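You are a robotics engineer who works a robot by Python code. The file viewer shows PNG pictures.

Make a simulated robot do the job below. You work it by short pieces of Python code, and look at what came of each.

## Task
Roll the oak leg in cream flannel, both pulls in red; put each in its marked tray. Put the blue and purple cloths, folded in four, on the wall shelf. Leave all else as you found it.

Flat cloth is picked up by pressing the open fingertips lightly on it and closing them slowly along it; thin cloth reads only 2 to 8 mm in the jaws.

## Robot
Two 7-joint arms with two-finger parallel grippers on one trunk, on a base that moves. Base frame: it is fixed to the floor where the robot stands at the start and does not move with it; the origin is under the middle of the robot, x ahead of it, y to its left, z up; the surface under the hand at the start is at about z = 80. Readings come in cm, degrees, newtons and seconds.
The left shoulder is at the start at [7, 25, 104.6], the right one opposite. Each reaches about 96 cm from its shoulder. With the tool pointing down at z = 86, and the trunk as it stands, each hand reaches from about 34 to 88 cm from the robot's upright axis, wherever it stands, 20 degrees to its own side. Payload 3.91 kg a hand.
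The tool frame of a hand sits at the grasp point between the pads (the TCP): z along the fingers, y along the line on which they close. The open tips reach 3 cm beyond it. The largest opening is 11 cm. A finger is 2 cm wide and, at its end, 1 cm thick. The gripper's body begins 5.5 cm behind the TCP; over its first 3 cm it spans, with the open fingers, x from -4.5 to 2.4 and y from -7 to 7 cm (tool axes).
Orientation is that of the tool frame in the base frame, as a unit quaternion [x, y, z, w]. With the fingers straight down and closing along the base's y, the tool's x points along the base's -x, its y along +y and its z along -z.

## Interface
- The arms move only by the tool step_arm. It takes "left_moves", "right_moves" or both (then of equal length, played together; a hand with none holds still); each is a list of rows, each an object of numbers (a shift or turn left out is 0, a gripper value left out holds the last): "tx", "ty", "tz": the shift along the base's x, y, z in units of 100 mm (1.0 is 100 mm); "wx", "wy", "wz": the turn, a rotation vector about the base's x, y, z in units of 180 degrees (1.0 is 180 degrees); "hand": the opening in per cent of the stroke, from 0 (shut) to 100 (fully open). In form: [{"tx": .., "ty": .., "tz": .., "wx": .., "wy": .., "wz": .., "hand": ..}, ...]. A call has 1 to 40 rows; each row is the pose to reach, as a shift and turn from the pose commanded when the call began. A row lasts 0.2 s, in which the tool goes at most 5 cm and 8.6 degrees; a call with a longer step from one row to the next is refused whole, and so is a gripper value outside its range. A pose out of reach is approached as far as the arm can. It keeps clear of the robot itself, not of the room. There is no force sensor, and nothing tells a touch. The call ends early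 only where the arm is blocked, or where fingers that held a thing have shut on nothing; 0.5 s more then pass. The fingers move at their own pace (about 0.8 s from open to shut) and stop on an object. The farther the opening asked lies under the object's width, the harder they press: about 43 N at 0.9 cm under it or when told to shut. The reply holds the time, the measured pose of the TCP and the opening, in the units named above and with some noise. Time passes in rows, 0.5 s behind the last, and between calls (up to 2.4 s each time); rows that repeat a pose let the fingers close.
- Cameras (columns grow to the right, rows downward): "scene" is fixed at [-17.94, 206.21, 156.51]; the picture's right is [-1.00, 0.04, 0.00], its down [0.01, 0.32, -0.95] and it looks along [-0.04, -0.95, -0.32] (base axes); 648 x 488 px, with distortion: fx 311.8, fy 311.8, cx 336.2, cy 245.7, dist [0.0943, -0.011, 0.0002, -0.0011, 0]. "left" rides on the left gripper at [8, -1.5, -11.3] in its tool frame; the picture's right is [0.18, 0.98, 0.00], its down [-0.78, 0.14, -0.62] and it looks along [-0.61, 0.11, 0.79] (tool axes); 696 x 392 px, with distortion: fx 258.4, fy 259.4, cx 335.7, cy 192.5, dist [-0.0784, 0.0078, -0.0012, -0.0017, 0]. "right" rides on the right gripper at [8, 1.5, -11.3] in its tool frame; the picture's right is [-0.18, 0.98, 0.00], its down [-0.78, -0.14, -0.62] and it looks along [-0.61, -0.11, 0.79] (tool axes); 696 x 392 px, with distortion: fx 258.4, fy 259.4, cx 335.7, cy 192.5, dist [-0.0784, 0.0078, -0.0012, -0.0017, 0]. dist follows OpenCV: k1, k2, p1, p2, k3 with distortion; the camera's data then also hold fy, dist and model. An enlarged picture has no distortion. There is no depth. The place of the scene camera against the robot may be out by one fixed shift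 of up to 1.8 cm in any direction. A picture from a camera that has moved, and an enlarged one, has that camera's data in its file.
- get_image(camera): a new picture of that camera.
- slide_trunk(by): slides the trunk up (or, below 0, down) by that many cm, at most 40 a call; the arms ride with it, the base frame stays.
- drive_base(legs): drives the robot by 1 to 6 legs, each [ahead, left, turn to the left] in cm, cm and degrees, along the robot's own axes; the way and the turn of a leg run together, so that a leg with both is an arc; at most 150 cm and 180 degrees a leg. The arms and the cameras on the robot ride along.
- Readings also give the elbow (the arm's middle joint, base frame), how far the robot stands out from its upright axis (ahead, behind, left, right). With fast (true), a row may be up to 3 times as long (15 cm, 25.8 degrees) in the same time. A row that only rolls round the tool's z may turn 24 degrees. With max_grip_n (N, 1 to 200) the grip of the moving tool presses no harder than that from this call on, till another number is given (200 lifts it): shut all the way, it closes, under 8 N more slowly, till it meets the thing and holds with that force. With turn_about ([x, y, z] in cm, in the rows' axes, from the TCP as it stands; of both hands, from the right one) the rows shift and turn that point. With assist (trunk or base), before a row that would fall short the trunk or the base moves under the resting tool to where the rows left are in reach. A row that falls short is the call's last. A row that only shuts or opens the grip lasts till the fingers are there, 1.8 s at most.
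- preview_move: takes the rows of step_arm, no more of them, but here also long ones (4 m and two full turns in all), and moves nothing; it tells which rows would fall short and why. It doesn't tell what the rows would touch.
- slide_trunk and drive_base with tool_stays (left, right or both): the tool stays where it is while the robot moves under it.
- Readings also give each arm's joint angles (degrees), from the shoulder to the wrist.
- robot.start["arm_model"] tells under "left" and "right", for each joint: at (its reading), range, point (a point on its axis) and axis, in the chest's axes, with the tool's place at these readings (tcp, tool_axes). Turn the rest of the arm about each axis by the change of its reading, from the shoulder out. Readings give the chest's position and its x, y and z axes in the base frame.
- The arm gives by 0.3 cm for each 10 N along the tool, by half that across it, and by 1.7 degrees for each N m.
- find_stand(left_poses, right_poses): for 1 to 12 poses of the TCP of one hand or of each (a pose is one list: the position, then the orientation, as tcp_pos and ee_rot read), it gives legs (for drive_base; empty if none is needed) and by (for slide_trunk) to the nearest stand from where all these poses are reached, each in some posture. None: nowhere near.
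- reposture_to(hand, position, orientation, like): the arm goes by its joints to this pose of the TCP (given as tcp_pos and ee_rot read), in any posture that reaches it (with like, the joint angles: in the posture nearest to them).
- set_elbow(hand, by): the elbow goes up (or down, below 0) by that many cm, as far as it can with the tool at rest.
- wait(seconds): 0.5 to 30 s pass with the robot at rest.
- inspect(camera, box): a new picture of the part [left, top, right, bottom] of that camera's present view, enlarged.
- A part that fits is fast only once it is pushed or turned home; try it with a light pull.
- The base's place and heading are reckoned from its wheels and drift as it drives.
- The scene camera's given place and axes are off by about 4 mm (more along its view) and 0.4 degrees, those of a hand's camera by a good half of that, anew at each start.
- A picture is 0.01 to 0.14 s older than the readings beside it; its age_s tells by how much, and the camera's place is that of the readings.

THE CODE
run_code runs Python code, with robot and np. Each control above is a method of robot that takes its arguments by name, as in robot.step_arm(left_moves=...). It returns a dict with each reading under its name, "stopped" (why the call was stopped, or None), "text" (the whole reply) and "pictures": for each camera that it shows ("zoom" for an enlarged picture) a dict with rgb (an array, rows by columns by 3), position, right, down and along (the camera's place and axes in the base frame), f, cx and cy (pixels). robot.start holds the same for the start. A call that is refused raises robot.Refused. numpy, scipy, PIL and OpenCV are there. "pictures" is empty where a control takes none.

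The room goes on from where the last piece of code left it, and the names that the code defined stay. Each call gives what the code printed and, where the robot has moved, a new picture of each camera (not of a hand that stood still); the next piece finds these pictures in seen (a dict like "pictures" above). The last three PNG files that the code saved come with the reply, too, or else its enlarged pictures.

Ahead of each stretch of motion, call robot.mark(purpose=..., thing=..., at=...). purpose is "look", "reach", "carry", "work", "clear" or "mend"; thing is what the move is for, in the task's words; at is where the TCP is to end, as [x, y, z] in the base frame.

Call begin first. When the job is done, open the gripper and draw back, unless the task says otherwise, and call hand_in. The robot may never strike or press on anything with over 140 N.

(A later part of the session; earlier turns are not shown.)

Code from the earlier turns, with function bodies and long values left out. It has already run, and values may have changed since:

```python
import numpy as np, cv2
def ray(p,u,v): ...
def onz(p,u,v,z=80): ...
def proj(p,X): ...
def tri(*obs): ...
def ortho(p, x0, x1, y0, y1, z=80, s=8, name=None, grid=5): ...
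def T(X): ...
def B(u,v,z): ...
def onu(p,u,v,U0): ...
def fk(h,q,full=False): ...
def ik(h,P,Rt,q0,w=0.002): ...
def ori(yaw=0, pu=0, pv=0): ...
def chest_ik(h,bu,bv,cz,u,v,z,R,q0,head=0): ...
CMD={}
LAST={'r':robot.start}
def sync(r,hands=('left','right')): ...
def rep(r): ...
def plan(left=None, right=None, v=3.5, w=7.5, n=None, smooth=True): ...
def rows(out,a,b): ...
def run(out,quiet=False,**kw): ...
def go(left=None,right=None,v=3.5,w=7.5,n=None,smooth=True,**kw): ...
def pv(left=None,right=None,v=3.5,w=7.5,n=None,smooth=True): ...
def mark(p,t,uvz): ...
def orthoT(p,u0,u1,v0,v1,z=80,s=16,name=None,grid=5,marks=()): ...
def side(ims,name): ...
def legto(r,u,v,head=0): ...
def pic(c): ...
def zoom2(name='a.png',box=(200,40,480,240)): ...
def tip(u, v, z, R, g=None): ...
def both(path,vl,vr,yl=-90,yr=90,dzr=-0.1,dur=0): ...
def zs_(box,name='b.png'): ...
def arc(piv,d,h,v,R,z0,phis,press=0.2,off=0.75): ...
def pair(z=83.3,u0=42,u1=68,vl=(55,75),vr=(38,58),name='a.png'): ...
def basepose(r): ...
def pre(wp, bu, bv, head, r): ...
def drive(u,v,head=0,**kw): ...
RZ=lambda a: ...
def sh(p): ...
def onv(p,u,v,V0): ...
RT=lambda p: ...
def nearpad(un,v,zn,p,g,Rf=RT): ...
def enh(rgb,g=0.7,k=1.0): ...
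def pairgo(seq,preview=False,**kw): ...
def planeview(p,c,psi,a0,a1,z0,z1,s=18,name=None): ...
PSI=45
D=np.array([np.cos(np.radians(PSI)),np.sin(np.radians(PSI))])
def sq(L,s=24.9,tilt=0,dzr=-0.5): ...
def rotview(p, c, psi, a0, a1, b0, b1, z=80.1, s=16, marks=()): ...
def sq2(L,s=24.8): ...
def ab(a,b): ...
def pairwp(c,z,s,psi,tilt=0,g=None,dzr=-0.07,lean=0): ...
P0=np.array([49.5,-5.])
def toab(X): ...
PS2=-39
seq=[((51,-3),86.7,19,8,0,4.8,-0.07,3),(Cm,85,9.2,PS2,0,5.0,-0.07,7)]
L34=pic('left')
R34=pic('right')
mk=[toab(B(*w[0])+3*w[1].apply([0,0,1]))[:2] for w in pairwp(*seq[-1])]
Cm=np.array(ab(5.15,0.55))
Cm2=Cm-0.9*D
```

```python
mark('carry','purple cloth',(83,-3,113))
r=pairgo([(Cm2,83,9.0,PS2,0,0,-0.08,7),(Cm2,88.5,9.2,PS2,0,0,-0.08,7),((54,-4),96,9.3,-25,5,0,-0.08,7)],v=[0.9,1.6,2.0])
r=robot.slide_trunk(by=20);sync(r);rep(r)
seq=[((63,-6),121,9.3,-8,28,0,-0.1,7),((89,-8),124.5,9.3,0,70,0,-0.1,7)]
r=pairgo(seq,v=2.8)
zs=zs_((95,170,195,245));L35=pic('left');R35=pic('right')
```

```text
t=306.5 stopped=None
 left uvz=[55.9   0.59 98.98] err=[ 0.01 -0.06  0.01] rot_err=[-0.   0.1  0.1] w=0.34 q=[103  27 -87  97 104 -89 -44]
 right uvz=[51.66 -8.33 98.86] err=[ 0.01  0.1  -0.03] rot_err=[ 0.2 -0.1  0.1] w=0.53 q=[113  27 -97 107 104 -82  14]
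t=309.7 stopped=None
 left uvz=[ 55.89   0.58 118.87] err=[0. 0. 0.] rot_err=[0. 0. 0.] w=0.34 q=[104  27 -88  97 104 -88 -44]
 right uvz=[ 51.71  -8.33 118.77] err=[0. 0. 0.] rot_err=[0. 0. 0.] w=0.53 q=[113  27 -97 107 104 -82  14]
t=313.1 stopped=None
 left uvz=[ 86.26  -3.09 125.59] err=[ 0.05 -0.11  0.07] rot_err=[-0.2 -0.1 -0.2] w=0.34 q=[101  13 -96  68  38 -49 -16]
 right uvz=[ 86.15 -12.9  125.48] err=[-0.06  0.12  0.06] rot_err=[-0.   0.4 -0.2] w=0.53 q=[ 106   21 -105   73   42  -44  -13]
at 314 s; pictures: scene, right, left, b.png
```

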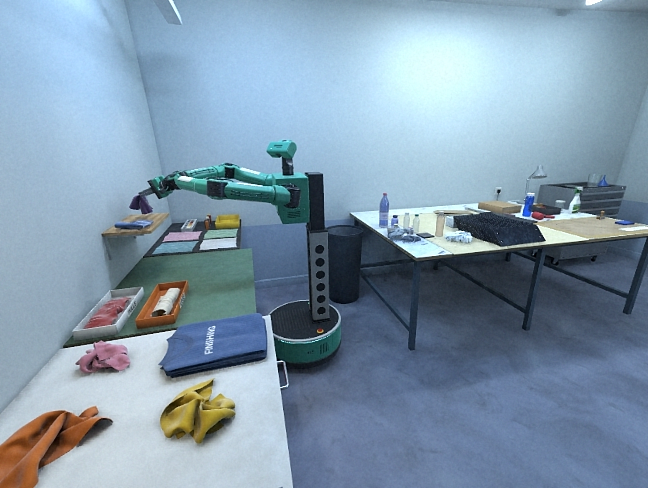

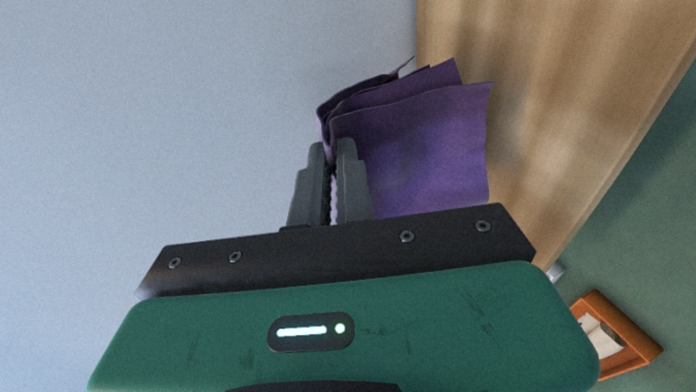

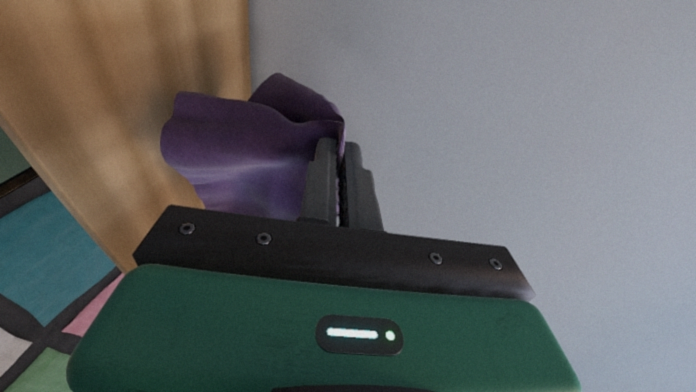

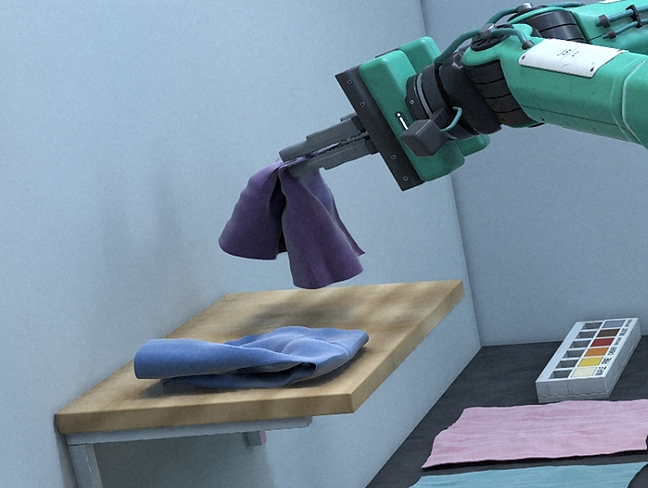

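```python
S=sh(zs)
zl=robot.inspect(camera='left',box=[130,50,390,230])['pictures']['zoom'];zr=robot.inspect(camera='right',box=[290,30,540,230])['pictures']['zoom']
side([enh(zl['rgb']),enh(zr['rgb'])],'a.png')
for nm,obs in dict(nearfold=((S,296,285),(L35,178,94)),nearbulge=((S,362,272),(L35,163,152)),far=((S,222,248),(L35,277,73)),rnear=((S,364,252),(R35,493,83))).items():
    X,e=tri(*obs);print(nm,T(X),np.round(e,2))
print('shelf front',T(onz(L35,0,128,109.8)),T(onz(L35,122,274,109.8)),T(onz(R35,696,20,109.8)),'wall',T(onz(L35,250,10,109.8)),T(onz(R35,417,10,109.8)))
print(T(onz(S,462,280,109.9)),T(onz(S,352,394,109.9)),proj(S,CMD['left'][0]+3*CMD['left'][1].apply([0,0,1])))
```

```text
nearfold [ 89.23  -2.97 113.3 ] [0.81 0.81]
nearbulge [ 85.04  -5.28 114.23] [0.11 0.11]
far [ 94.83  -2.21 117.36] [0.31 0.31]
rnear [ 87.01 -14.73 114.26] [0.05 0.05]
shelf front [ 79.97  -2.29 109.8 ] [ 80.13 -17.72 109.8 ] [ 81.02 -18.38 109.8 ] wall [101.61   0.05 109.8 ] [101.42 -16.3  109.8 ]
[ 80.01 -19.93 109.9 ] [ 79.7  23.2 109.9] [[285.2  166.53]]
at 314 s; pictures: a.png
```

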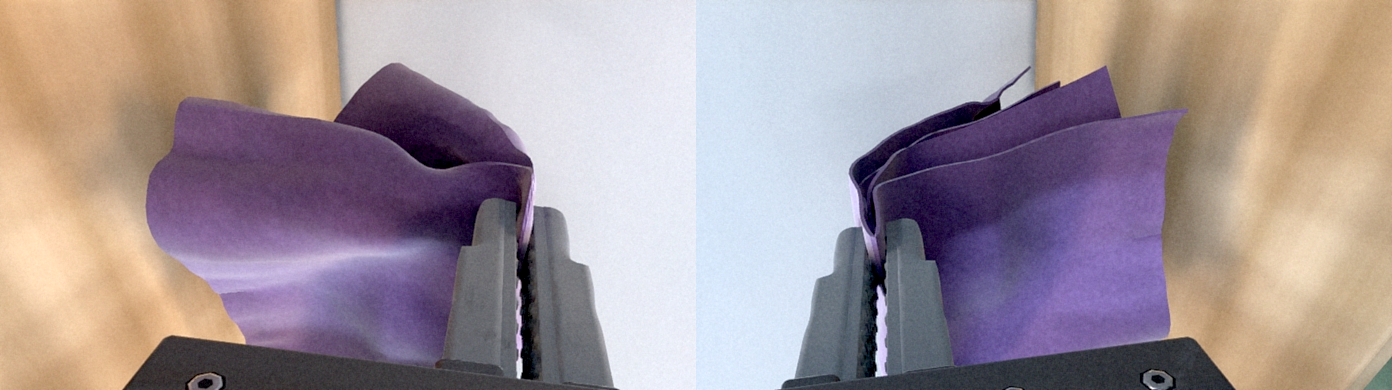

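```python
seq=[((95.5,-7.6),123.5,9.3,0,76,0,-0.1,7),((98.7,-7.4),121.7,9.3,0,80,0,-0.1,7),((98.2,-7.4),120.2,9.3,0,80,0,-0.1,7),((96,-7.4),119.4,9.3,0,80,0,-0.1,7),((91.7,-7.4),118.4,9.3,0,79,0,-0.1,7)]
pairgo(seq,True,v=[2,1.5,0.9,1,1])
r=pairgo(seq,v=[2,1.5,0.9,1,1])
zs=zs_((95,180,185,248));L36=pic('left');R36=pic('right')
zl=robot.inspect(camera='left',box=[160,40,400,230])['pictures']['zoom'];zr=robot.inspect(camera='right',box=[280,20,520,230])['pictures']['zoom']
side([enh(zl['rgb']),enh(zr['rgb'])],'a.png')
```

```text
rows 17
every row is in reach
t=318.0 stopped=None
 left uvz=[ 88.76  -2.56 119.13] err=[-0.02 -0.18  0.16] rot_err=[-0.1 -0.6 -0.5] w=0.34 q=[ 92  13 -97  64  14 -44  -2]
 right uvz=[ 88.7  -12.24 119.  ] err=[-0.08  0.18  0.13] rot_err=[-0.1 -0.1  0. ] w=0.49 q=[  95   20 -102   69   16  -41    1]
at 318 s; pictures: scene, right, left, b.png, a.png
```

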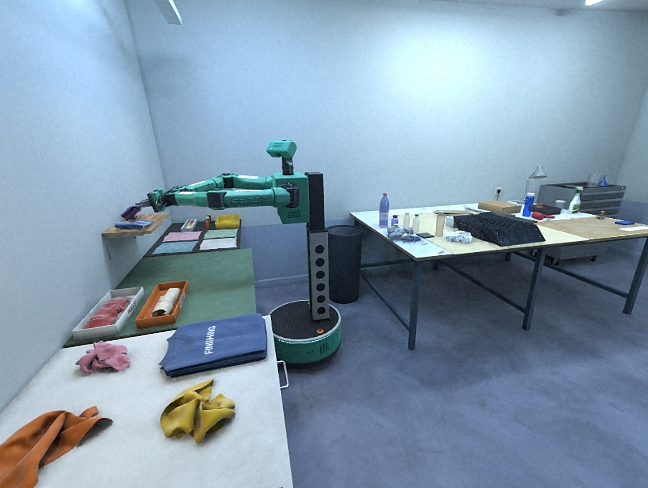

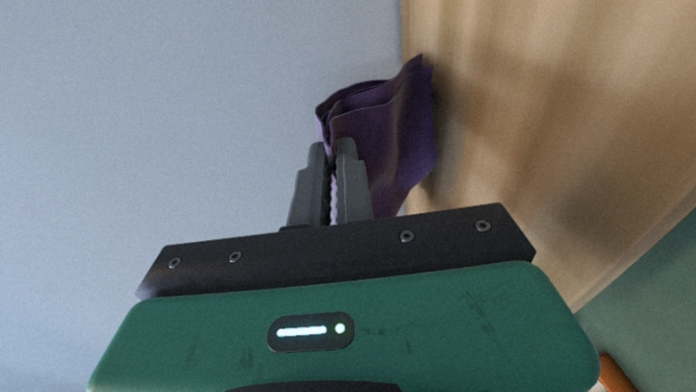

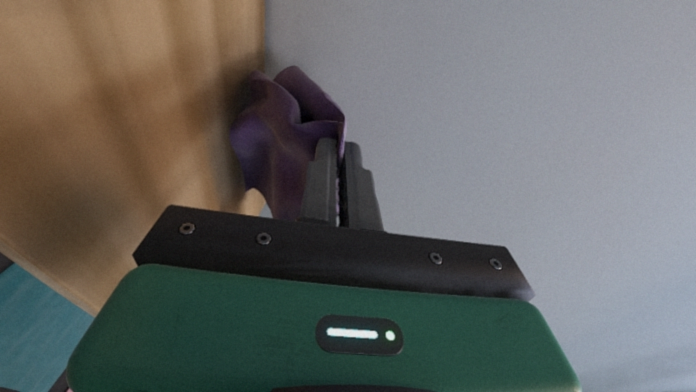

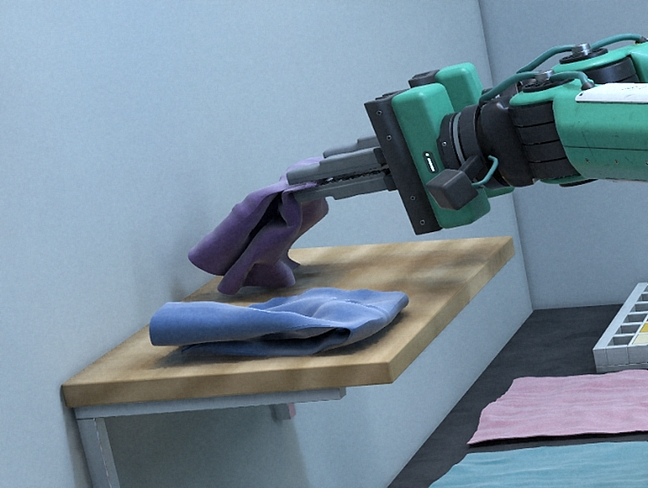

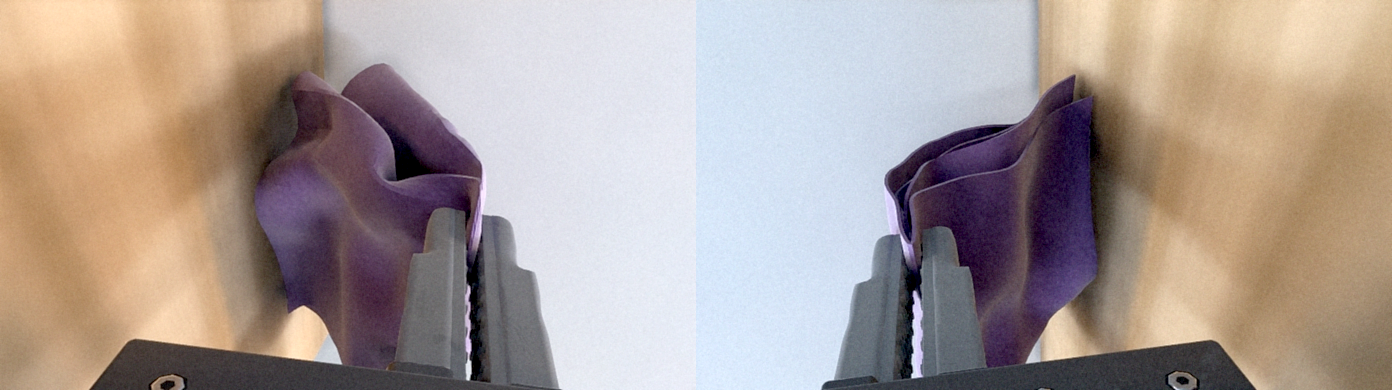

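```python
seq=[((88.9,-7.4),118.0,9.3,0,78,0,-0.1,7),((86.8,-7.4),115.4,9.3,0,76,0,-0.1,7)]
r=pairgo(seq,v=1.1)
zs=zs_((95,185,185,253))
zl=robot.inspect(camera='left',box=[200,40,420,230])['pictures']['zoom'];zr=robot.inspect(camera='right',box=[260,20,480,230])['pictures']['zoom']
side([enh(zl['rgb']),enh(zr['rgb'])],'a.png')
```

```text
t=319.8 stopped=None
 left uvz=[ 83.98  -2.56 116.26] err=[ 0.07 -0.17  0.14] rot_err=[-0.3 -0.4 -0.3] w=0.34 q=[ 91  17 -97  76  14 -51  -1]
 right uvz=[ 83.83 -12.23 116.08] err=[-0.08  0.19  0.06] rot_err=[0.1 0.1 0.2] w=0.49 q=[  95   24 -102   81   16  -48    3]
at 320 s; pictures: scene, right, left, b.png, a.png
```

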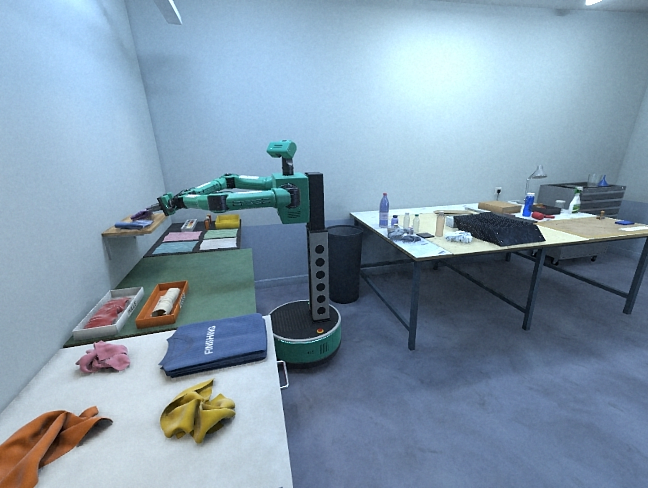

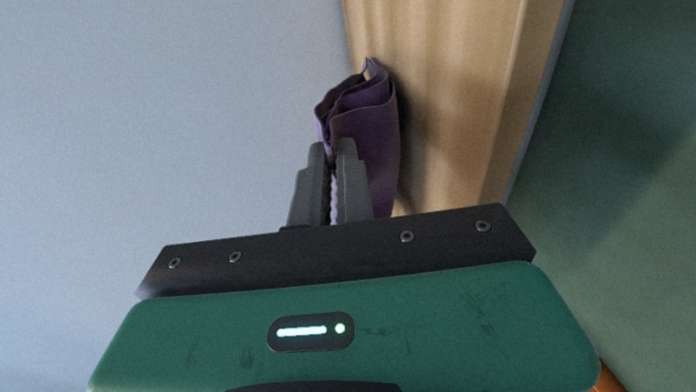

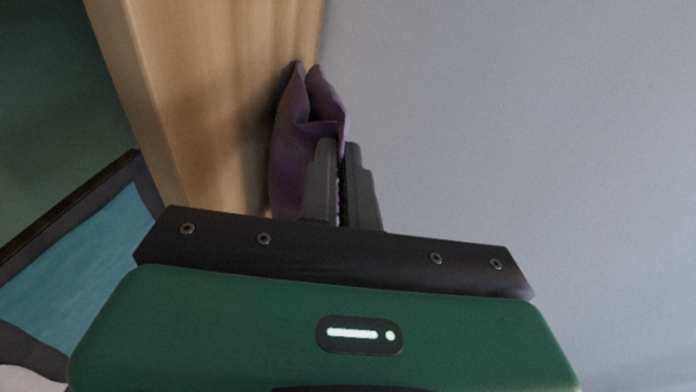

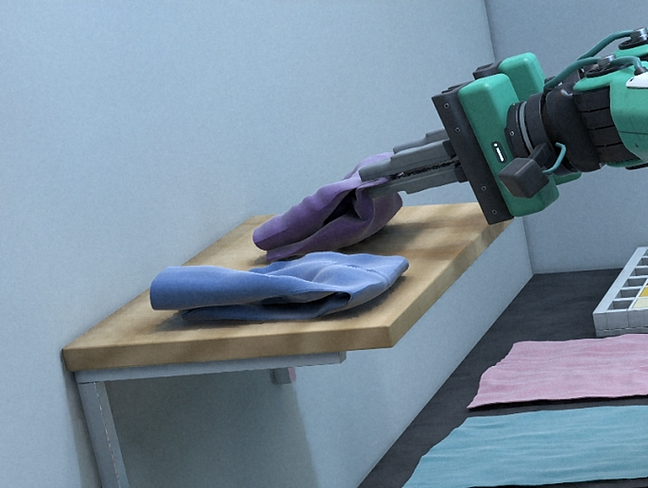

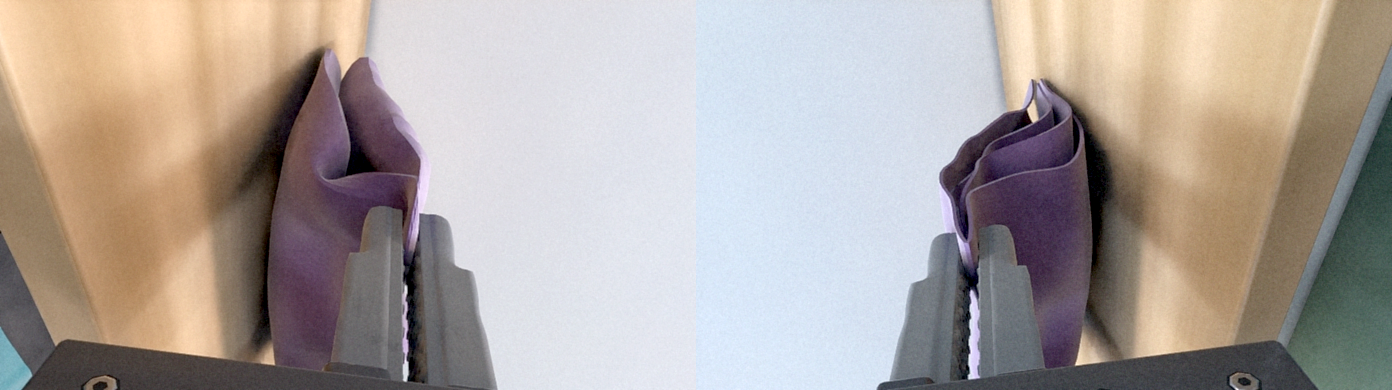

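```python
seq=[((85.4,-7.4),113.3,9.3,0,75,0,-0.1,7),((85.0,-7.4),111.6,9.3,0,73,0,-0.1,7)]
r=pairgo(seq,v=1.0)
mark('clear','purple cloth',(74,-1,121))
seq=[((85.2,-7.4),112.1,9.3,0,73,1.8,-0.1,7),((80.0,-7.4),112.4,9.3,0,72,1.8,-0.1,7),((77,-6),121,13,0,45,1.8,-0.1,4)]
r=pairgo(seq,n=[3,5,5],smooth=False)
zs=zs_((95,195,175,255));L37=pic('left');R37=pic('right')
side([orthoT(L37,76,104,-24,8,z=110.8,s=20),orthoT(R37,76,104,-24,24,z=110.8,s=20)],'a.png')
```

```text
t=321.3 stopped=None
 left uvz=[ 82.14  -2.56 112.61] err=[-0.01 -0.18  0.14] rot_err=[-0.1 -0.6 -0.2] w=0.34 q=[ 89  18 -98  79  15 -53   1]
 right uvz=[ 82.05 -12.28 112.48] err=[-0.1   0.13  0.11] rot_err=[-0.2 -0.  -0.1] w=0.49 q=[  93   25 -103   84   16  -50    3]
t=324.4 stopped=None
 left uvz=[ 74.86   0.8  123.18] err=[-0.03  0.09  0.06] rot_err=[ 0.1 -0.2 -0. ] w=1.79 q=[104  22 -91  85  63 -71 -24]
 right uvz=[ 74.8  -12.7  123.13] err=[-0.08  0.01  0.11] rot_err=[-0.1  0.1 -0. ] w=1.79 q=[109  26 -99  87  68 -66 -23]
at 325 s; pictures: scene, right, left, b.png, a.png
```

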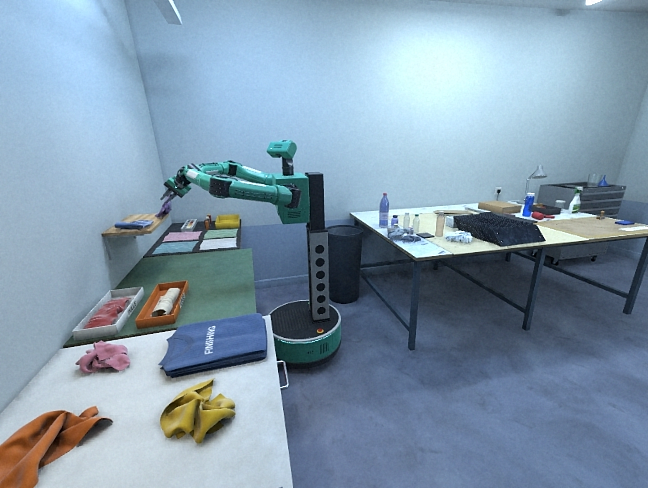

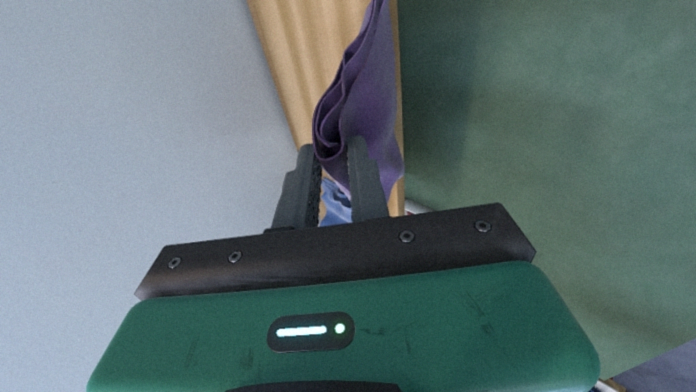

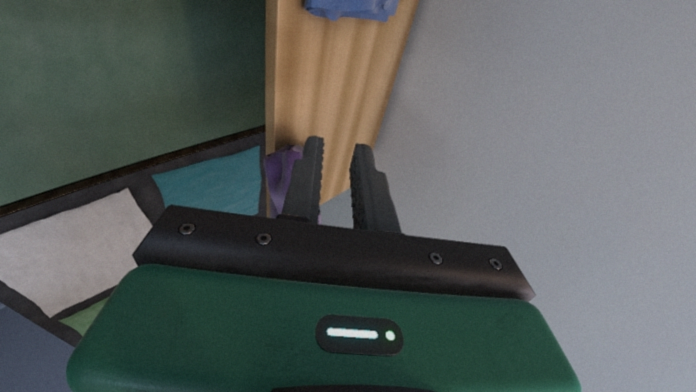

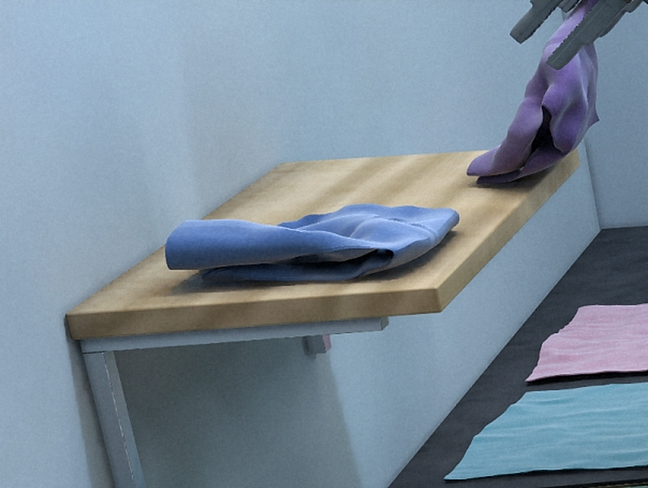

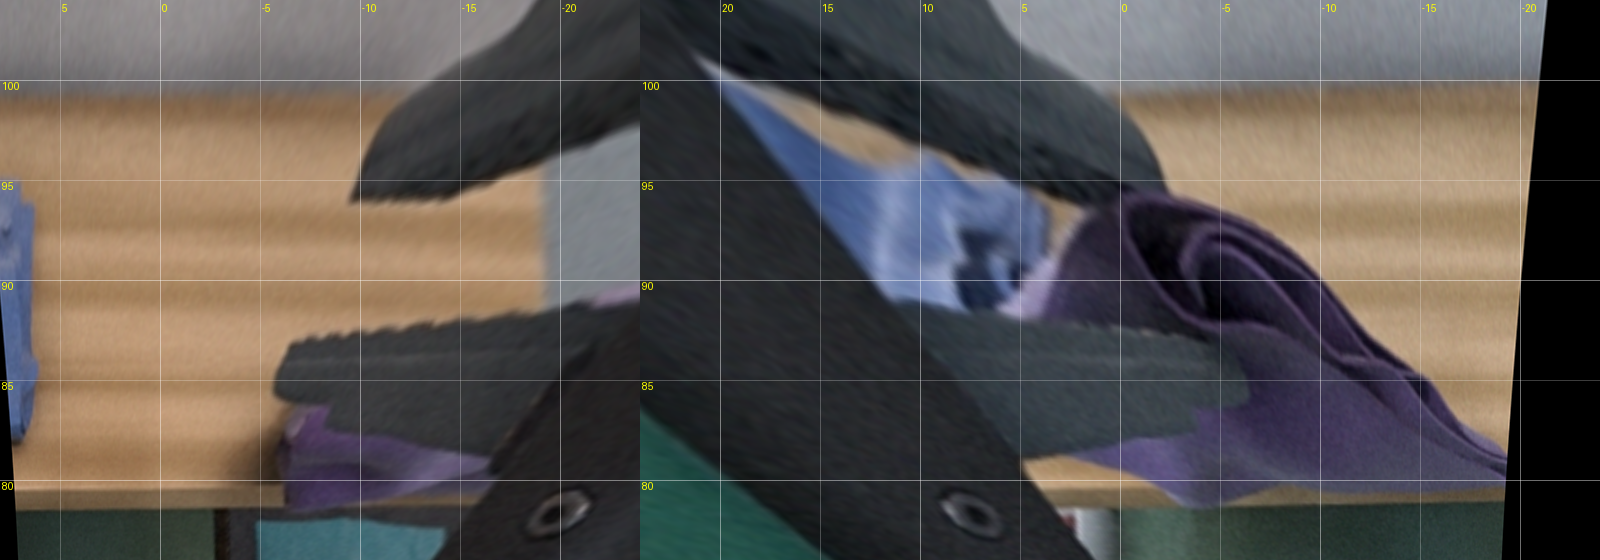

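```python
zs=zs_((140,178,194,232));zr=robot.inspect(camera='right',box=[270,90,430,230])['pictures']['zoom']
zr2=robot.inspect(camera='right',box=[250,0,470,230])['pictures']['zoom']
side([enh(zr['rgb']),enh(zr2['rgb'])],'a.png');enh(zs['rgb']).save('b.png')
```

```text
at 325 s; pictures: a.png, b.png
```

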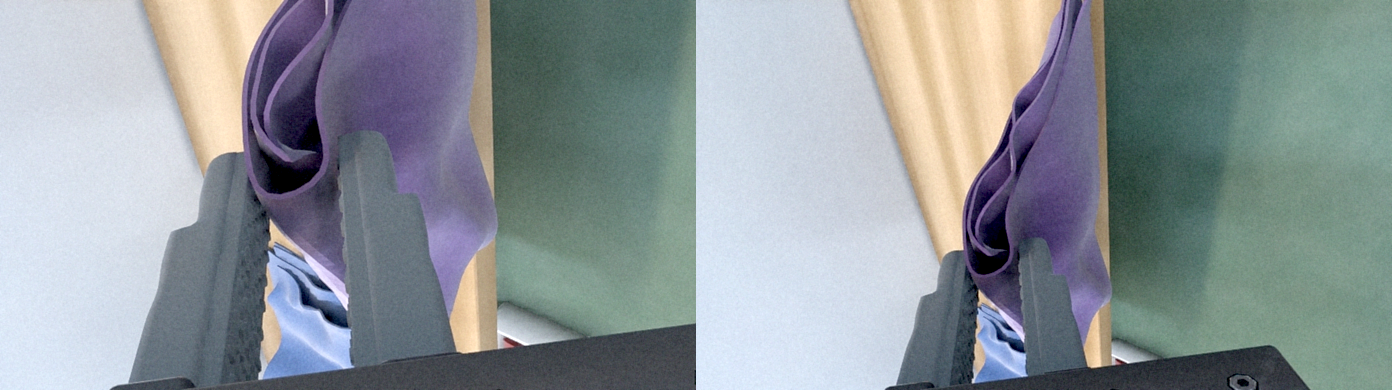

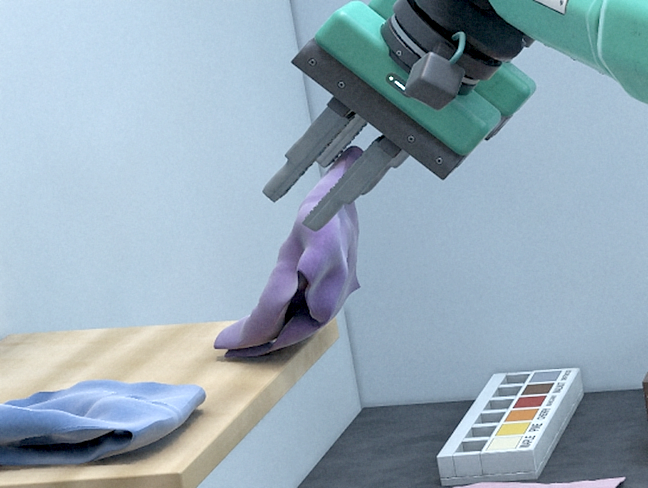

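```python
mark('mend','purple cloth',(75,-12.7,123))
r=go(right=[(None,None,0)],max_grip_n=22)
zs=zs_((140,178,194,232));zr=robot.inspect(camera='right',box=[270,90,430,230])['pictures']['zoom']
zr2=robot.inspect(camera='right',box=[250,0,470,230])['pictures']['zoom'];L38=pic('left');R38=pic('right')
side([enh(zr['rgb']),enh(zr2['rgb'])],'a.png');enh(zs['rgb']).save('b.png')
```

```text
t=326.1 stopped=None
 left uvz=[ 74.89   0.78 123.17] err=[0.   0.08 0.05] rot_err=[ 0.1 -0.5 -0. ] w=1.79 q=[104  22 -92  85  63 -71 -24]
 right uvz=[ 74.82 -12.74 123.05] err=[-0.06 -0.03  0.03] rot_err=[-0.2  0.2 -0.1] w=0.42 q=[109  26 -99  87  68 -66 -23]
at 327 s; pictures: scene, right, a.png, b.png
```

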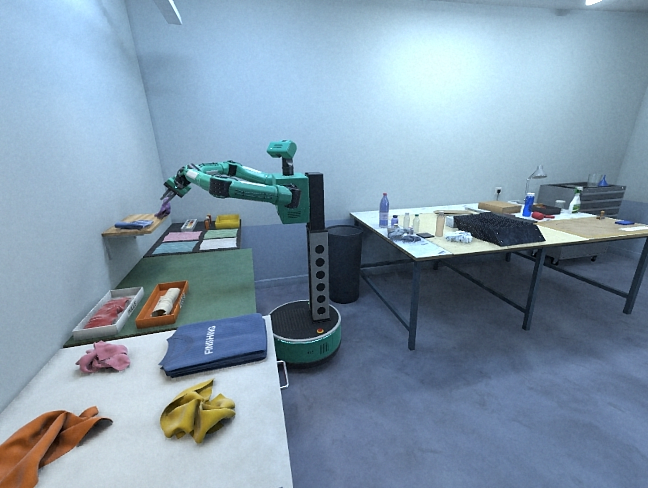

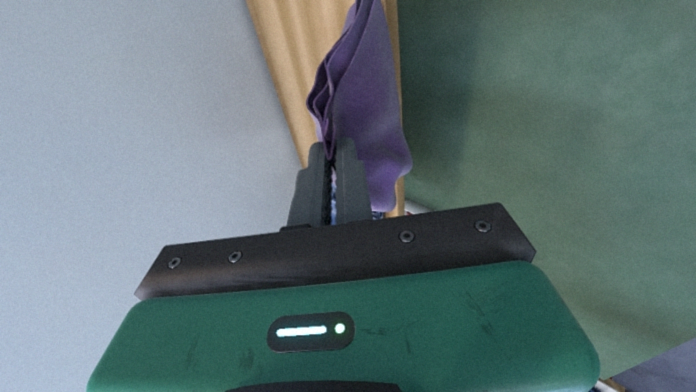

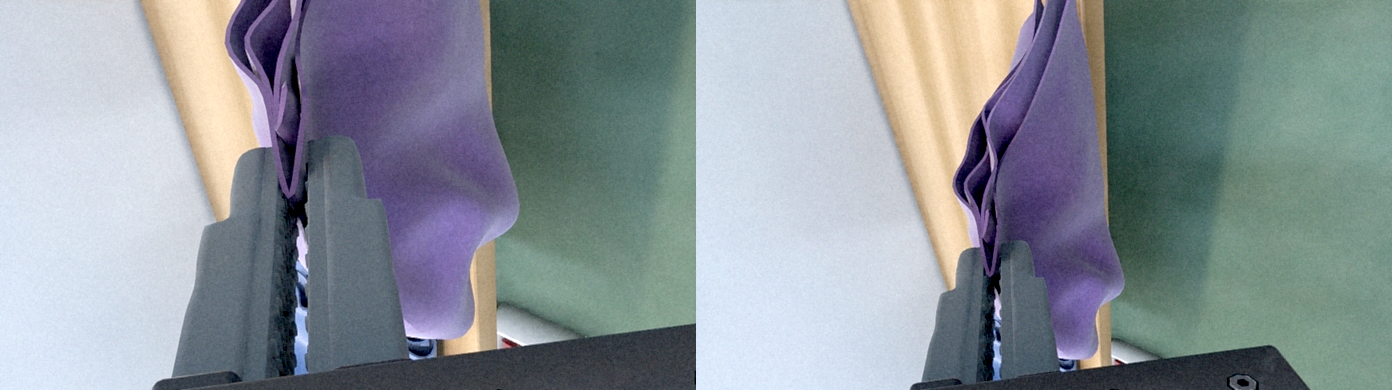

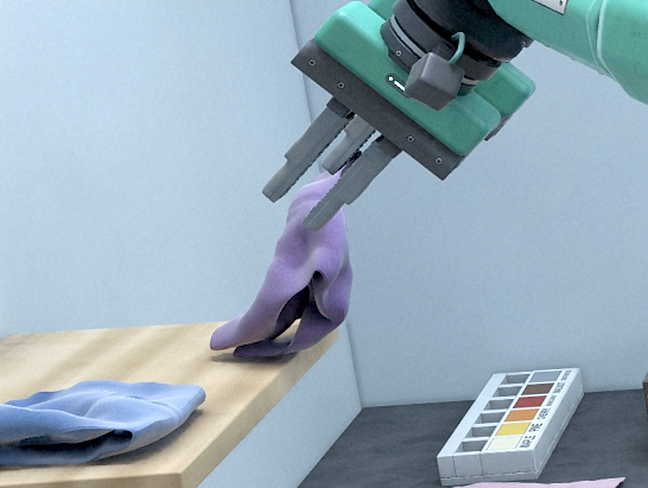

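```python
import inspect as _insp
pl=pic('left'); pr=pic('right')
from PIL import Image
Image.fromarray(pl['rgb']).resize((1392,784),Image.LANCZOS).save('a.png')
Image.fromarray(pr['rgb']).resize((1392,784),Image.LANCZOS).save('b.png')
zs_((95,185,175,245),'c.png')
rep(LAST['r'])
```

```text
t=326.1 stopped=None
 left uvz=[ 74.89   0.78 123.17] err=[0.   0.08 0.05] rot_err=[ 0.1 -0.5 -0. ] w=1.79 q=[104  22 -92  85  63 -71 -24]
 right uvz=[ 74.82 -12.74 123.05] err=[-0.06 -0.03  0.03] rot_err=[-0.2  0.2 -0.1] w=0.42 q=[109  26 -99  87  68 -66 -23]
at 327 s; pictures: a.png, b.png, c.png
```

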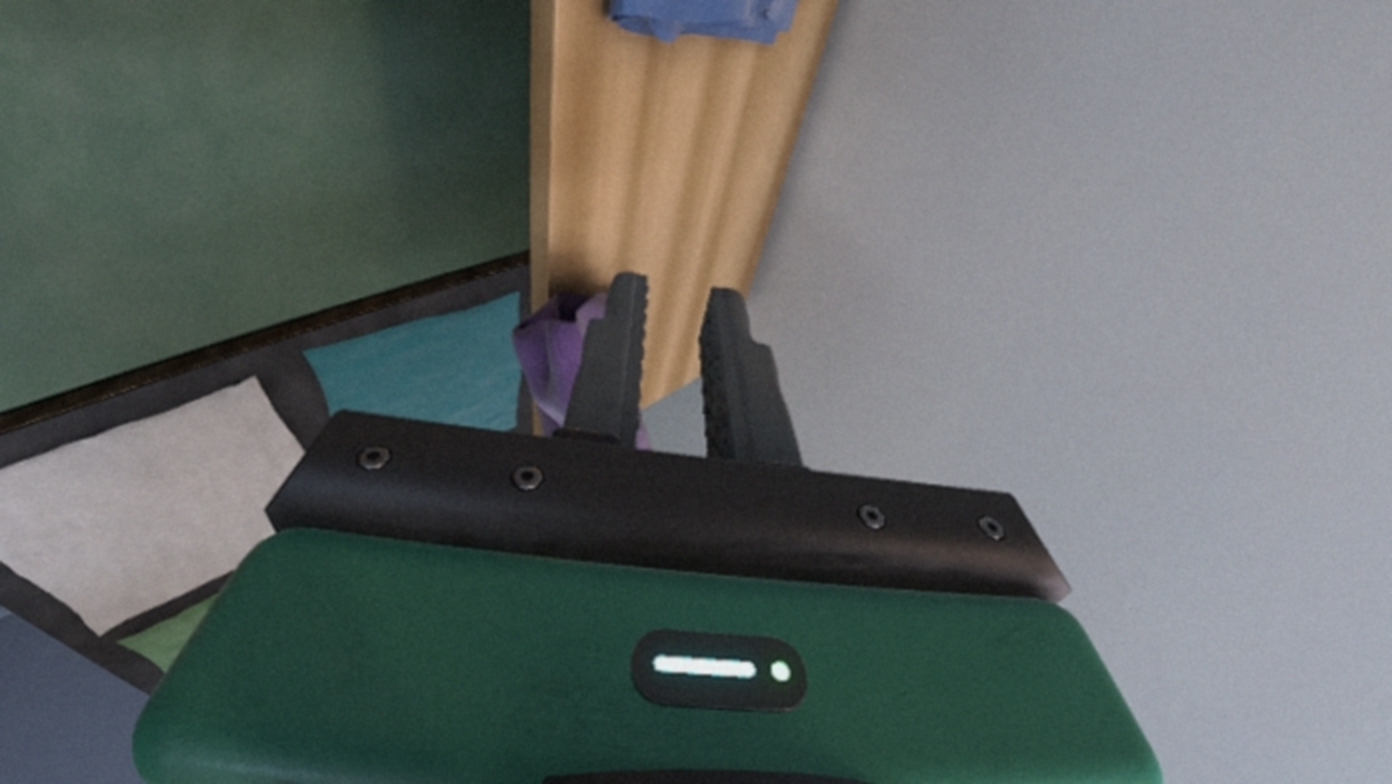

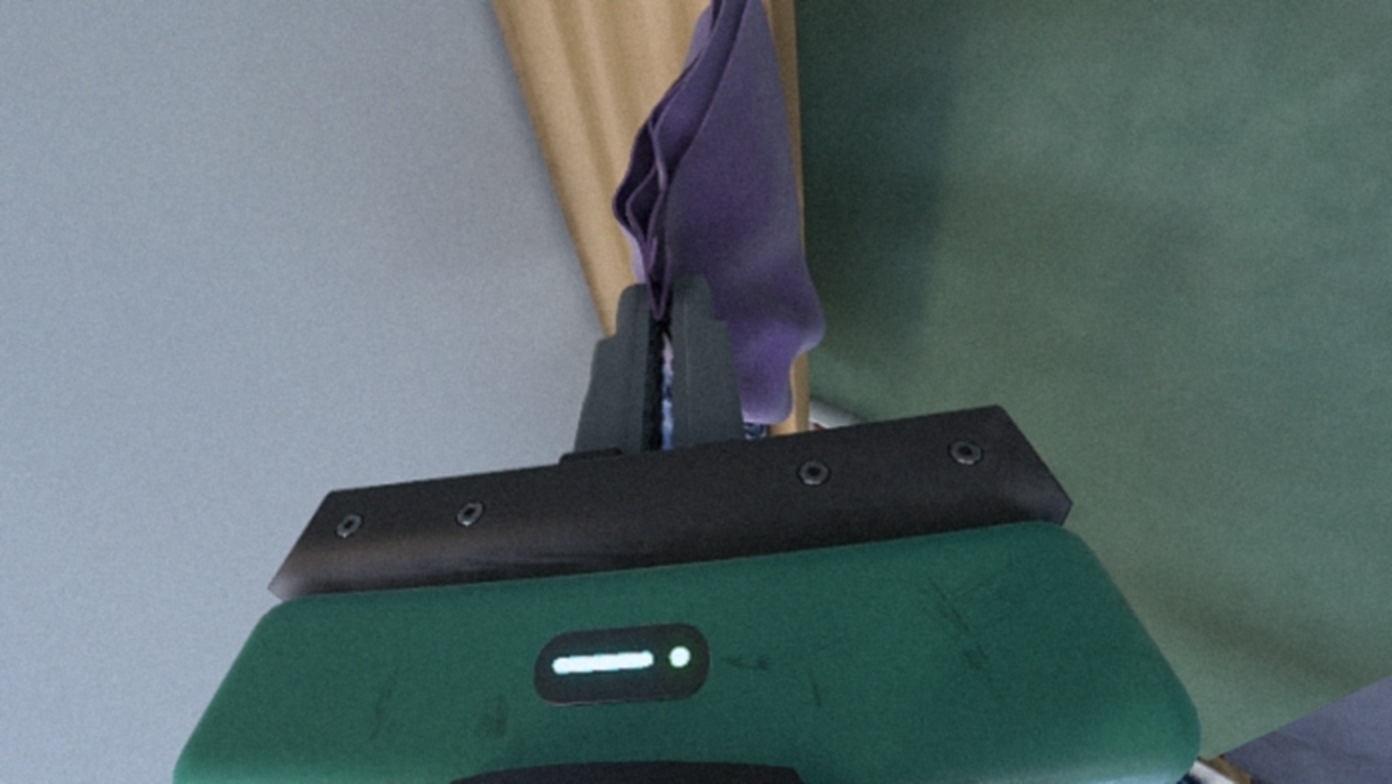

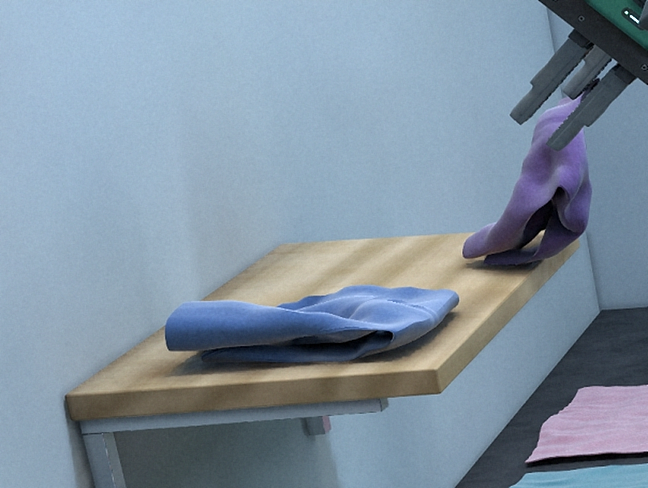

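```python
zS=robot.inspect(camera='scene',box=[140,188,180,222])['pictures']['zoom']
zL=robot.inspect(camera='left',box=[240,120,380,240])['pictures']['zoom']
zR=robot.inspect(camera='right',box=[280,0,480,230])['pictures']['zoom']
for z,n in ((zS,'a.png'),(zL,'b.png'),(zR,'c.png')):
    im=Image.fromarray(enh(z['rgb'])) if True else Image.fromarray(z['rgb'])
    print(z['rgb'].shape)
    im.save(n)
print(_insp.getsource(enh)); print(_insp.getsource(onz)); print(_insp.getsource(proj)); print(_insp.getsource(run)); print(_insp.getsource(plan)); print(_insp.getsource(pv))
```

```text
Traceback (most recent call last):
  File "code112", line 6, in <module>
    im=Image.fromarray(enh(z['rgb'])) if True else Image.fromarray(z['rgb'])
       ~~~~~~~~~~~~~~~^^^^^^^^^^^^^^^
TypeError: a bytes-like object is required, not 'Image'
at 327 s; pictures: 426_zoom.png, 427_zoom.png, 428_zoom.png
```

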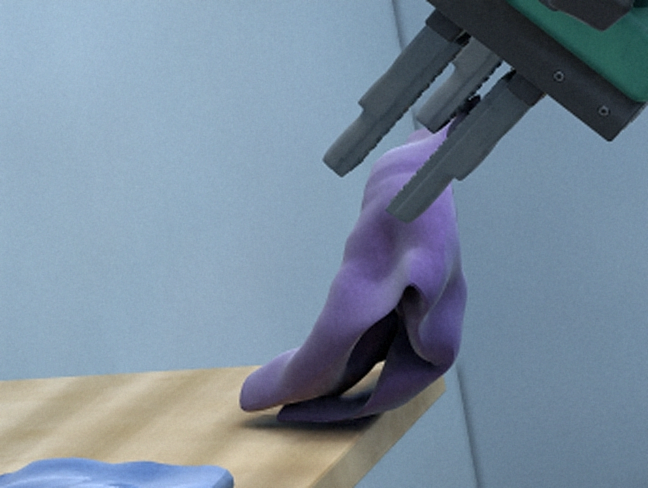

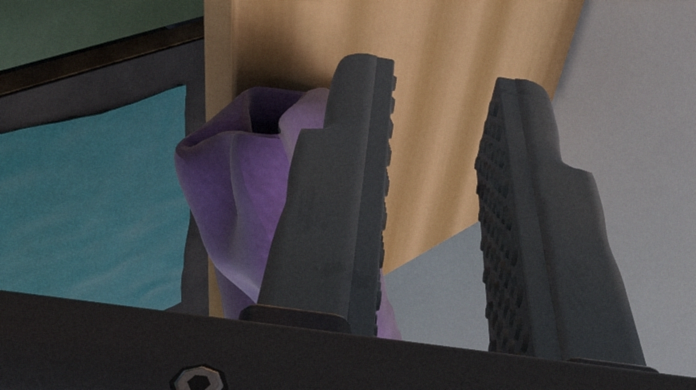

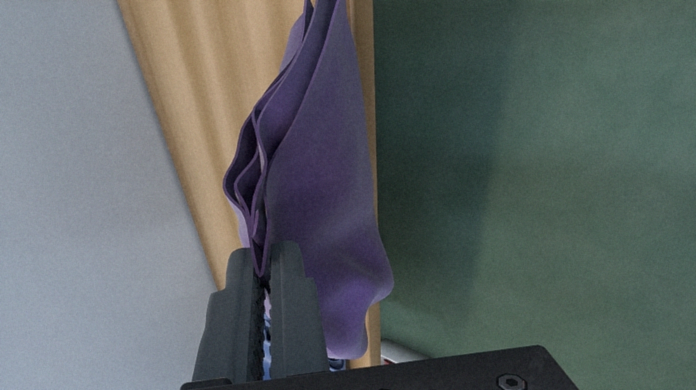

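```python
S=sh(zS)
def t3(*o):
    X,e=tri(*o);print(np.round(T(X),1),np.round(e,2))
print('apex of tube end'); t3((S,410,287),(zL,228,132))
print('bulge near'); t3((S,452,362),(zL,177,150)); t3((S,452,362),(zR,366,352)); t3((zL,177,150),(zR,366,352))
print('bulge 2'); t3((S,465,290),(zR,392,285))
for nm,p in (('S',S),('L',zL),('R',zR)):
    print(nm,np.round(T(p['position']),1))
for v in (-4,-6,-8,-10,-14):
    print(v,[np.round(onv(S,x,y,v),1) for x,y in ((410,287),(243,400),(280,412),(452,362),(345,260),(465,290),(370,170))])
```

```text
apex of tube end
[ 76.2  -2.5 116.3] [0.45 0.45]
bulge near
[ 76.3  -5.5 112.7] [0.15 0.15]
[ 76.3  -2.3 113.9] [1.04 1.04]
[ 75.8  -3.6 115.3] [0.7 0.7]
bulge 2
[ 75.6  -8.3 115. ] [0.35 0.35]
S [ 28.4 205.8 156.5]
L [ 66.3   9.6 129.7]
R [ 66.3 -21.5 129.7]
-4 [array([ 75.9,  13.4, 116.2]), array([ 82.8,  15. , 111.8]), array([ 81.6,  14.7, 111.2]), array([ 74.8,  13.2, 112.9]), array([ 78.1,  13.9, 117.5]), array([ 73.9,  13. , 116. ]), array([ 76.6,  13.6, 121.2])]
-6 [array([ 76.8,  11.6, 115.8]), array([ 83.8,  13.2, 111.4]), array([ 82.5,  12.9, 110.7]), array([ 75.7,  11.3, 112.5]), array([ 79.1,  12.1, 117.1]), array([ 74.8,  11.1, 115.6]), array([ 77.6,  11.7, 120.9])]
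-8 [array([ 77.7,   9.7, 115.5]), array([ 84.8,  11.4, 110.9]), array([ 83.5,  11.1, 110.3]), array([ 76.6,   9.5, 112.1]), array([ 80. ,  10.3, 116.8]), array([ 75.6,   9.3, 115.2]), array([ 78.5,   9.9, 120.6])]
-10 [array([ 78.6,   7.9, 115.1]), array([ 85.7,   9.5, 110.5]), array([ 84.4,   9.2, 109.9]), array([ 77.5,   7.6, 111.7]), array([ 80.9,   8.4, 116.4]), array([ 76.5,   7.4, 114.8]), array([ 79.4,   8.1, 120.2])]
-14 [array([ 80.4,   4.2, 114.3]), array([ 87.7,   5.9, 109.7]), array([ 86.3,   5.6, 109. ]), array([ 79.3,   3.9, 110.8]), array([ 82.8,   4.7, 115.6]), array([ 78.3,   3.7, 114. ]), array([ 81.2,   4.4, 119.6])]
at 327 s; pictures: none, as the robot has not moved
```

```python
RLg=ori(-90,28,-29)
dL=T(RLg.apply([0,0,1]))-T(np.zeros(3));print(np.round(dL,2))
tg=np.array([77.6,-5.3,115.6]);pre=tg-4.5*dL;print(pre)
mark('mend','purple cloth',tuple(tg-3*dL))
pv(left=[tip(*pre,RLg,7.5),tip(*tg,RLg,7.5)])
r=go(left=[tip(*pre,RLg,7.5)],v=1.5,w=6)
pl=pic('left');Image.fromarray(pl['rgb']).resize((1392,784),Image.LANCZOS).save('a.png')
zS2=zs_((140,188,180,222),'b.png')
```

```text
[ 0.47 -0.43 -0.77]
[ 75.49  -3.37 119.08]
rows 7
every row is in reach
t=328.2 stopped=None
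 left uvz=[ 74.15  -2.03 121.46] err=[0.07 0.06 0.07] rot_err=[-0.1 -0.3  0.3] w=7.49 q=[ 95  24 -80  80  82 -64 -25]
 right uvz=[ 74.9  -12.7  123.01] err=[ 0.02  0.01 -0.01] rot_err=[-0.1  0.1  0.1] w=0.46 q=[109  26 -99  87  67 -66 -23]
at 328 s; pictures: scene, left, a.png, b.png
```

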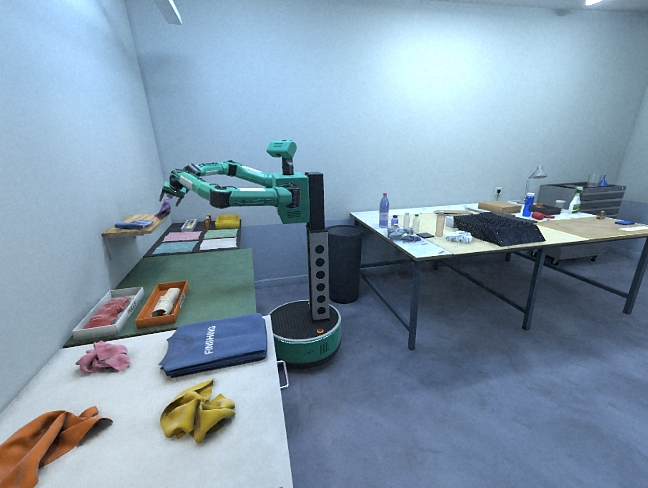

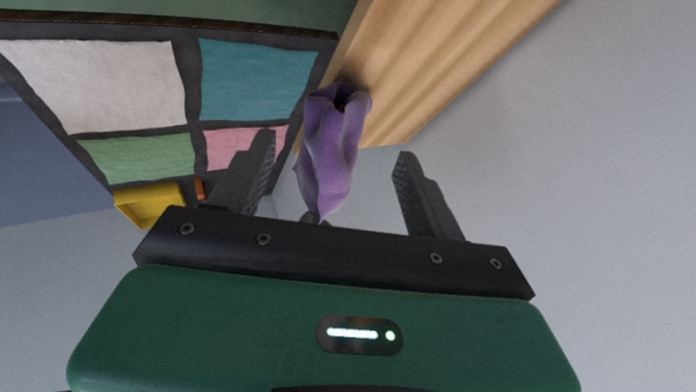

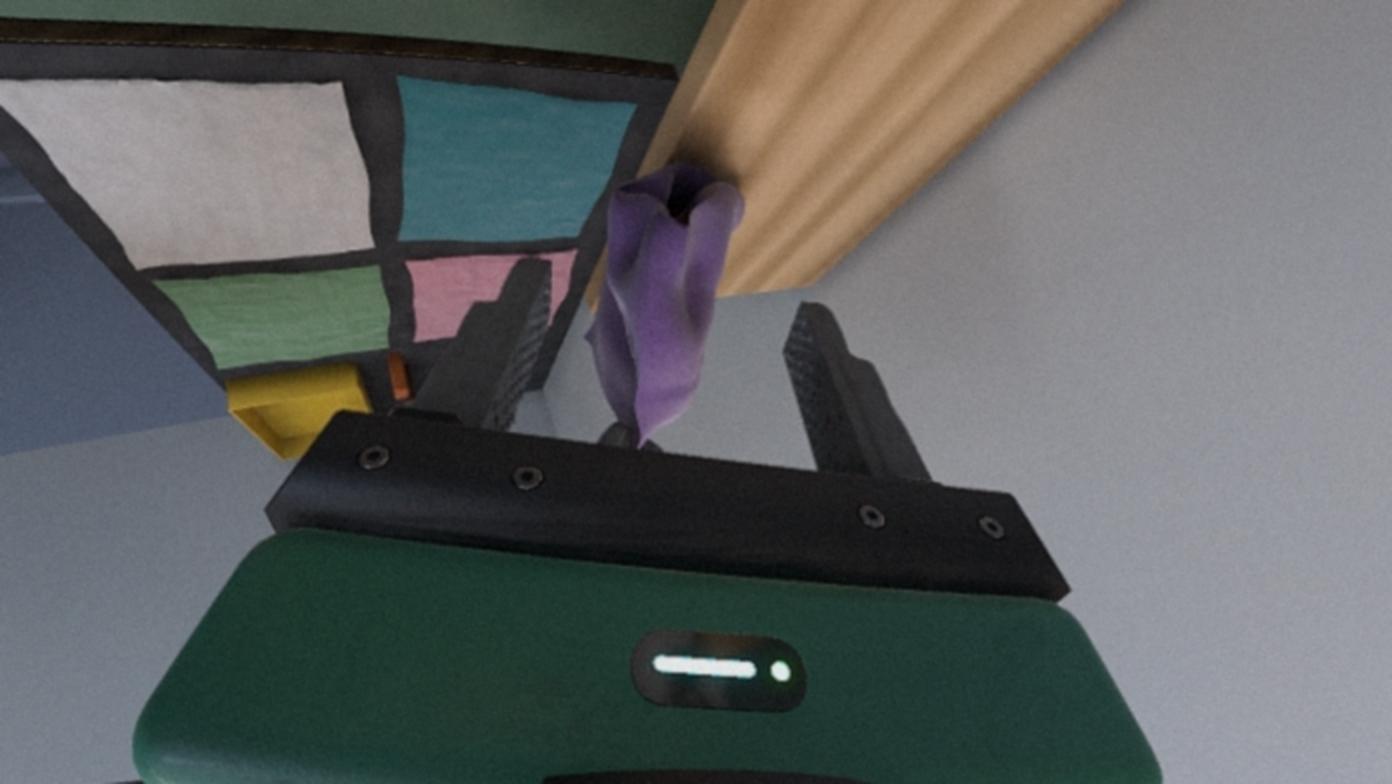

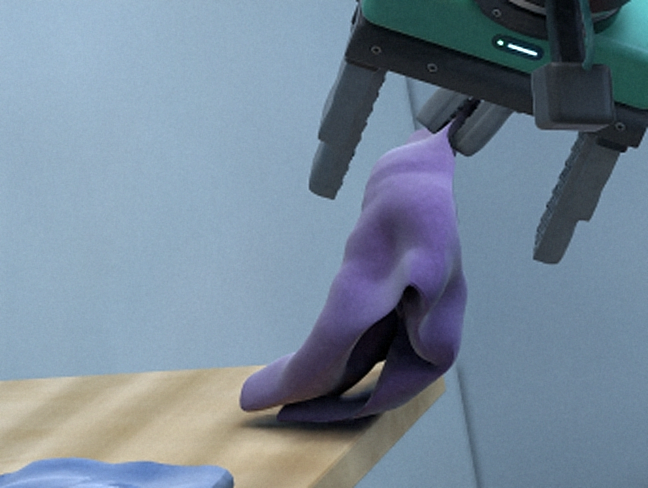

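```python
zL2=robot.inspect(camera='left',box=[260,70,420,230])['pictures']['zoom'];Image.fromarray(zL2['rgb']).resize((zL2['rgb'].shape[1]*2,zL2['rgb'].shape[0]*2),Image.LANCZOS).save('a.png')
t3((S,410,287),(pl,340,110)); t3((zL,262,134),(pl,340,110)); t3((zL,262,134),(pl,340,110),(S,410,287))
t3((zL,177,150),(pl,307,96),(S,452,362))
t3((S,243,400),(pl,371,104))
from PIL import ImageDraw
def fingers(p,tp,R,g,im,sc=1,col=(255,0,0)):
    d=ImageDraw.Draw(im);P=B(*tp)
    for s in(-1,1):
        c=[P+R.apply([x,s*g/2,z]) for x,z in((-1,0),(1,0),(1,-3),(-1,-3),(-1,0))]
        q=proj(p,c)*sc;d.line([tuple(a) for a in q],fill=col,width=1)
im=Image.open('a.png');fingers(zL2,tg,RLg,0.4,im,2);im.save('a.png')
im=Image.fromarray(zS2['rgb']);fingers(sh(zS2),tg,RLg,0.4,im);fingers(sh(zS2),pre,RLg,7.5,im,col=(0,255,0));im.save('b.png')
```

```text
[ 76.6  -2.4 116.5] [0.06 0.06]
[ 76.9  -3.  116. ] [0.03 0.03]
[ 76.6  -2.5 116.5] [0.06 0.07 0.07]
[ 76.3  -5.5 112.7] [0.15 0.01 0.15]
[ 85.4  -8.6 110.9] [0.09 0.09]
at 328 s; pictures: a.png, b.png
```

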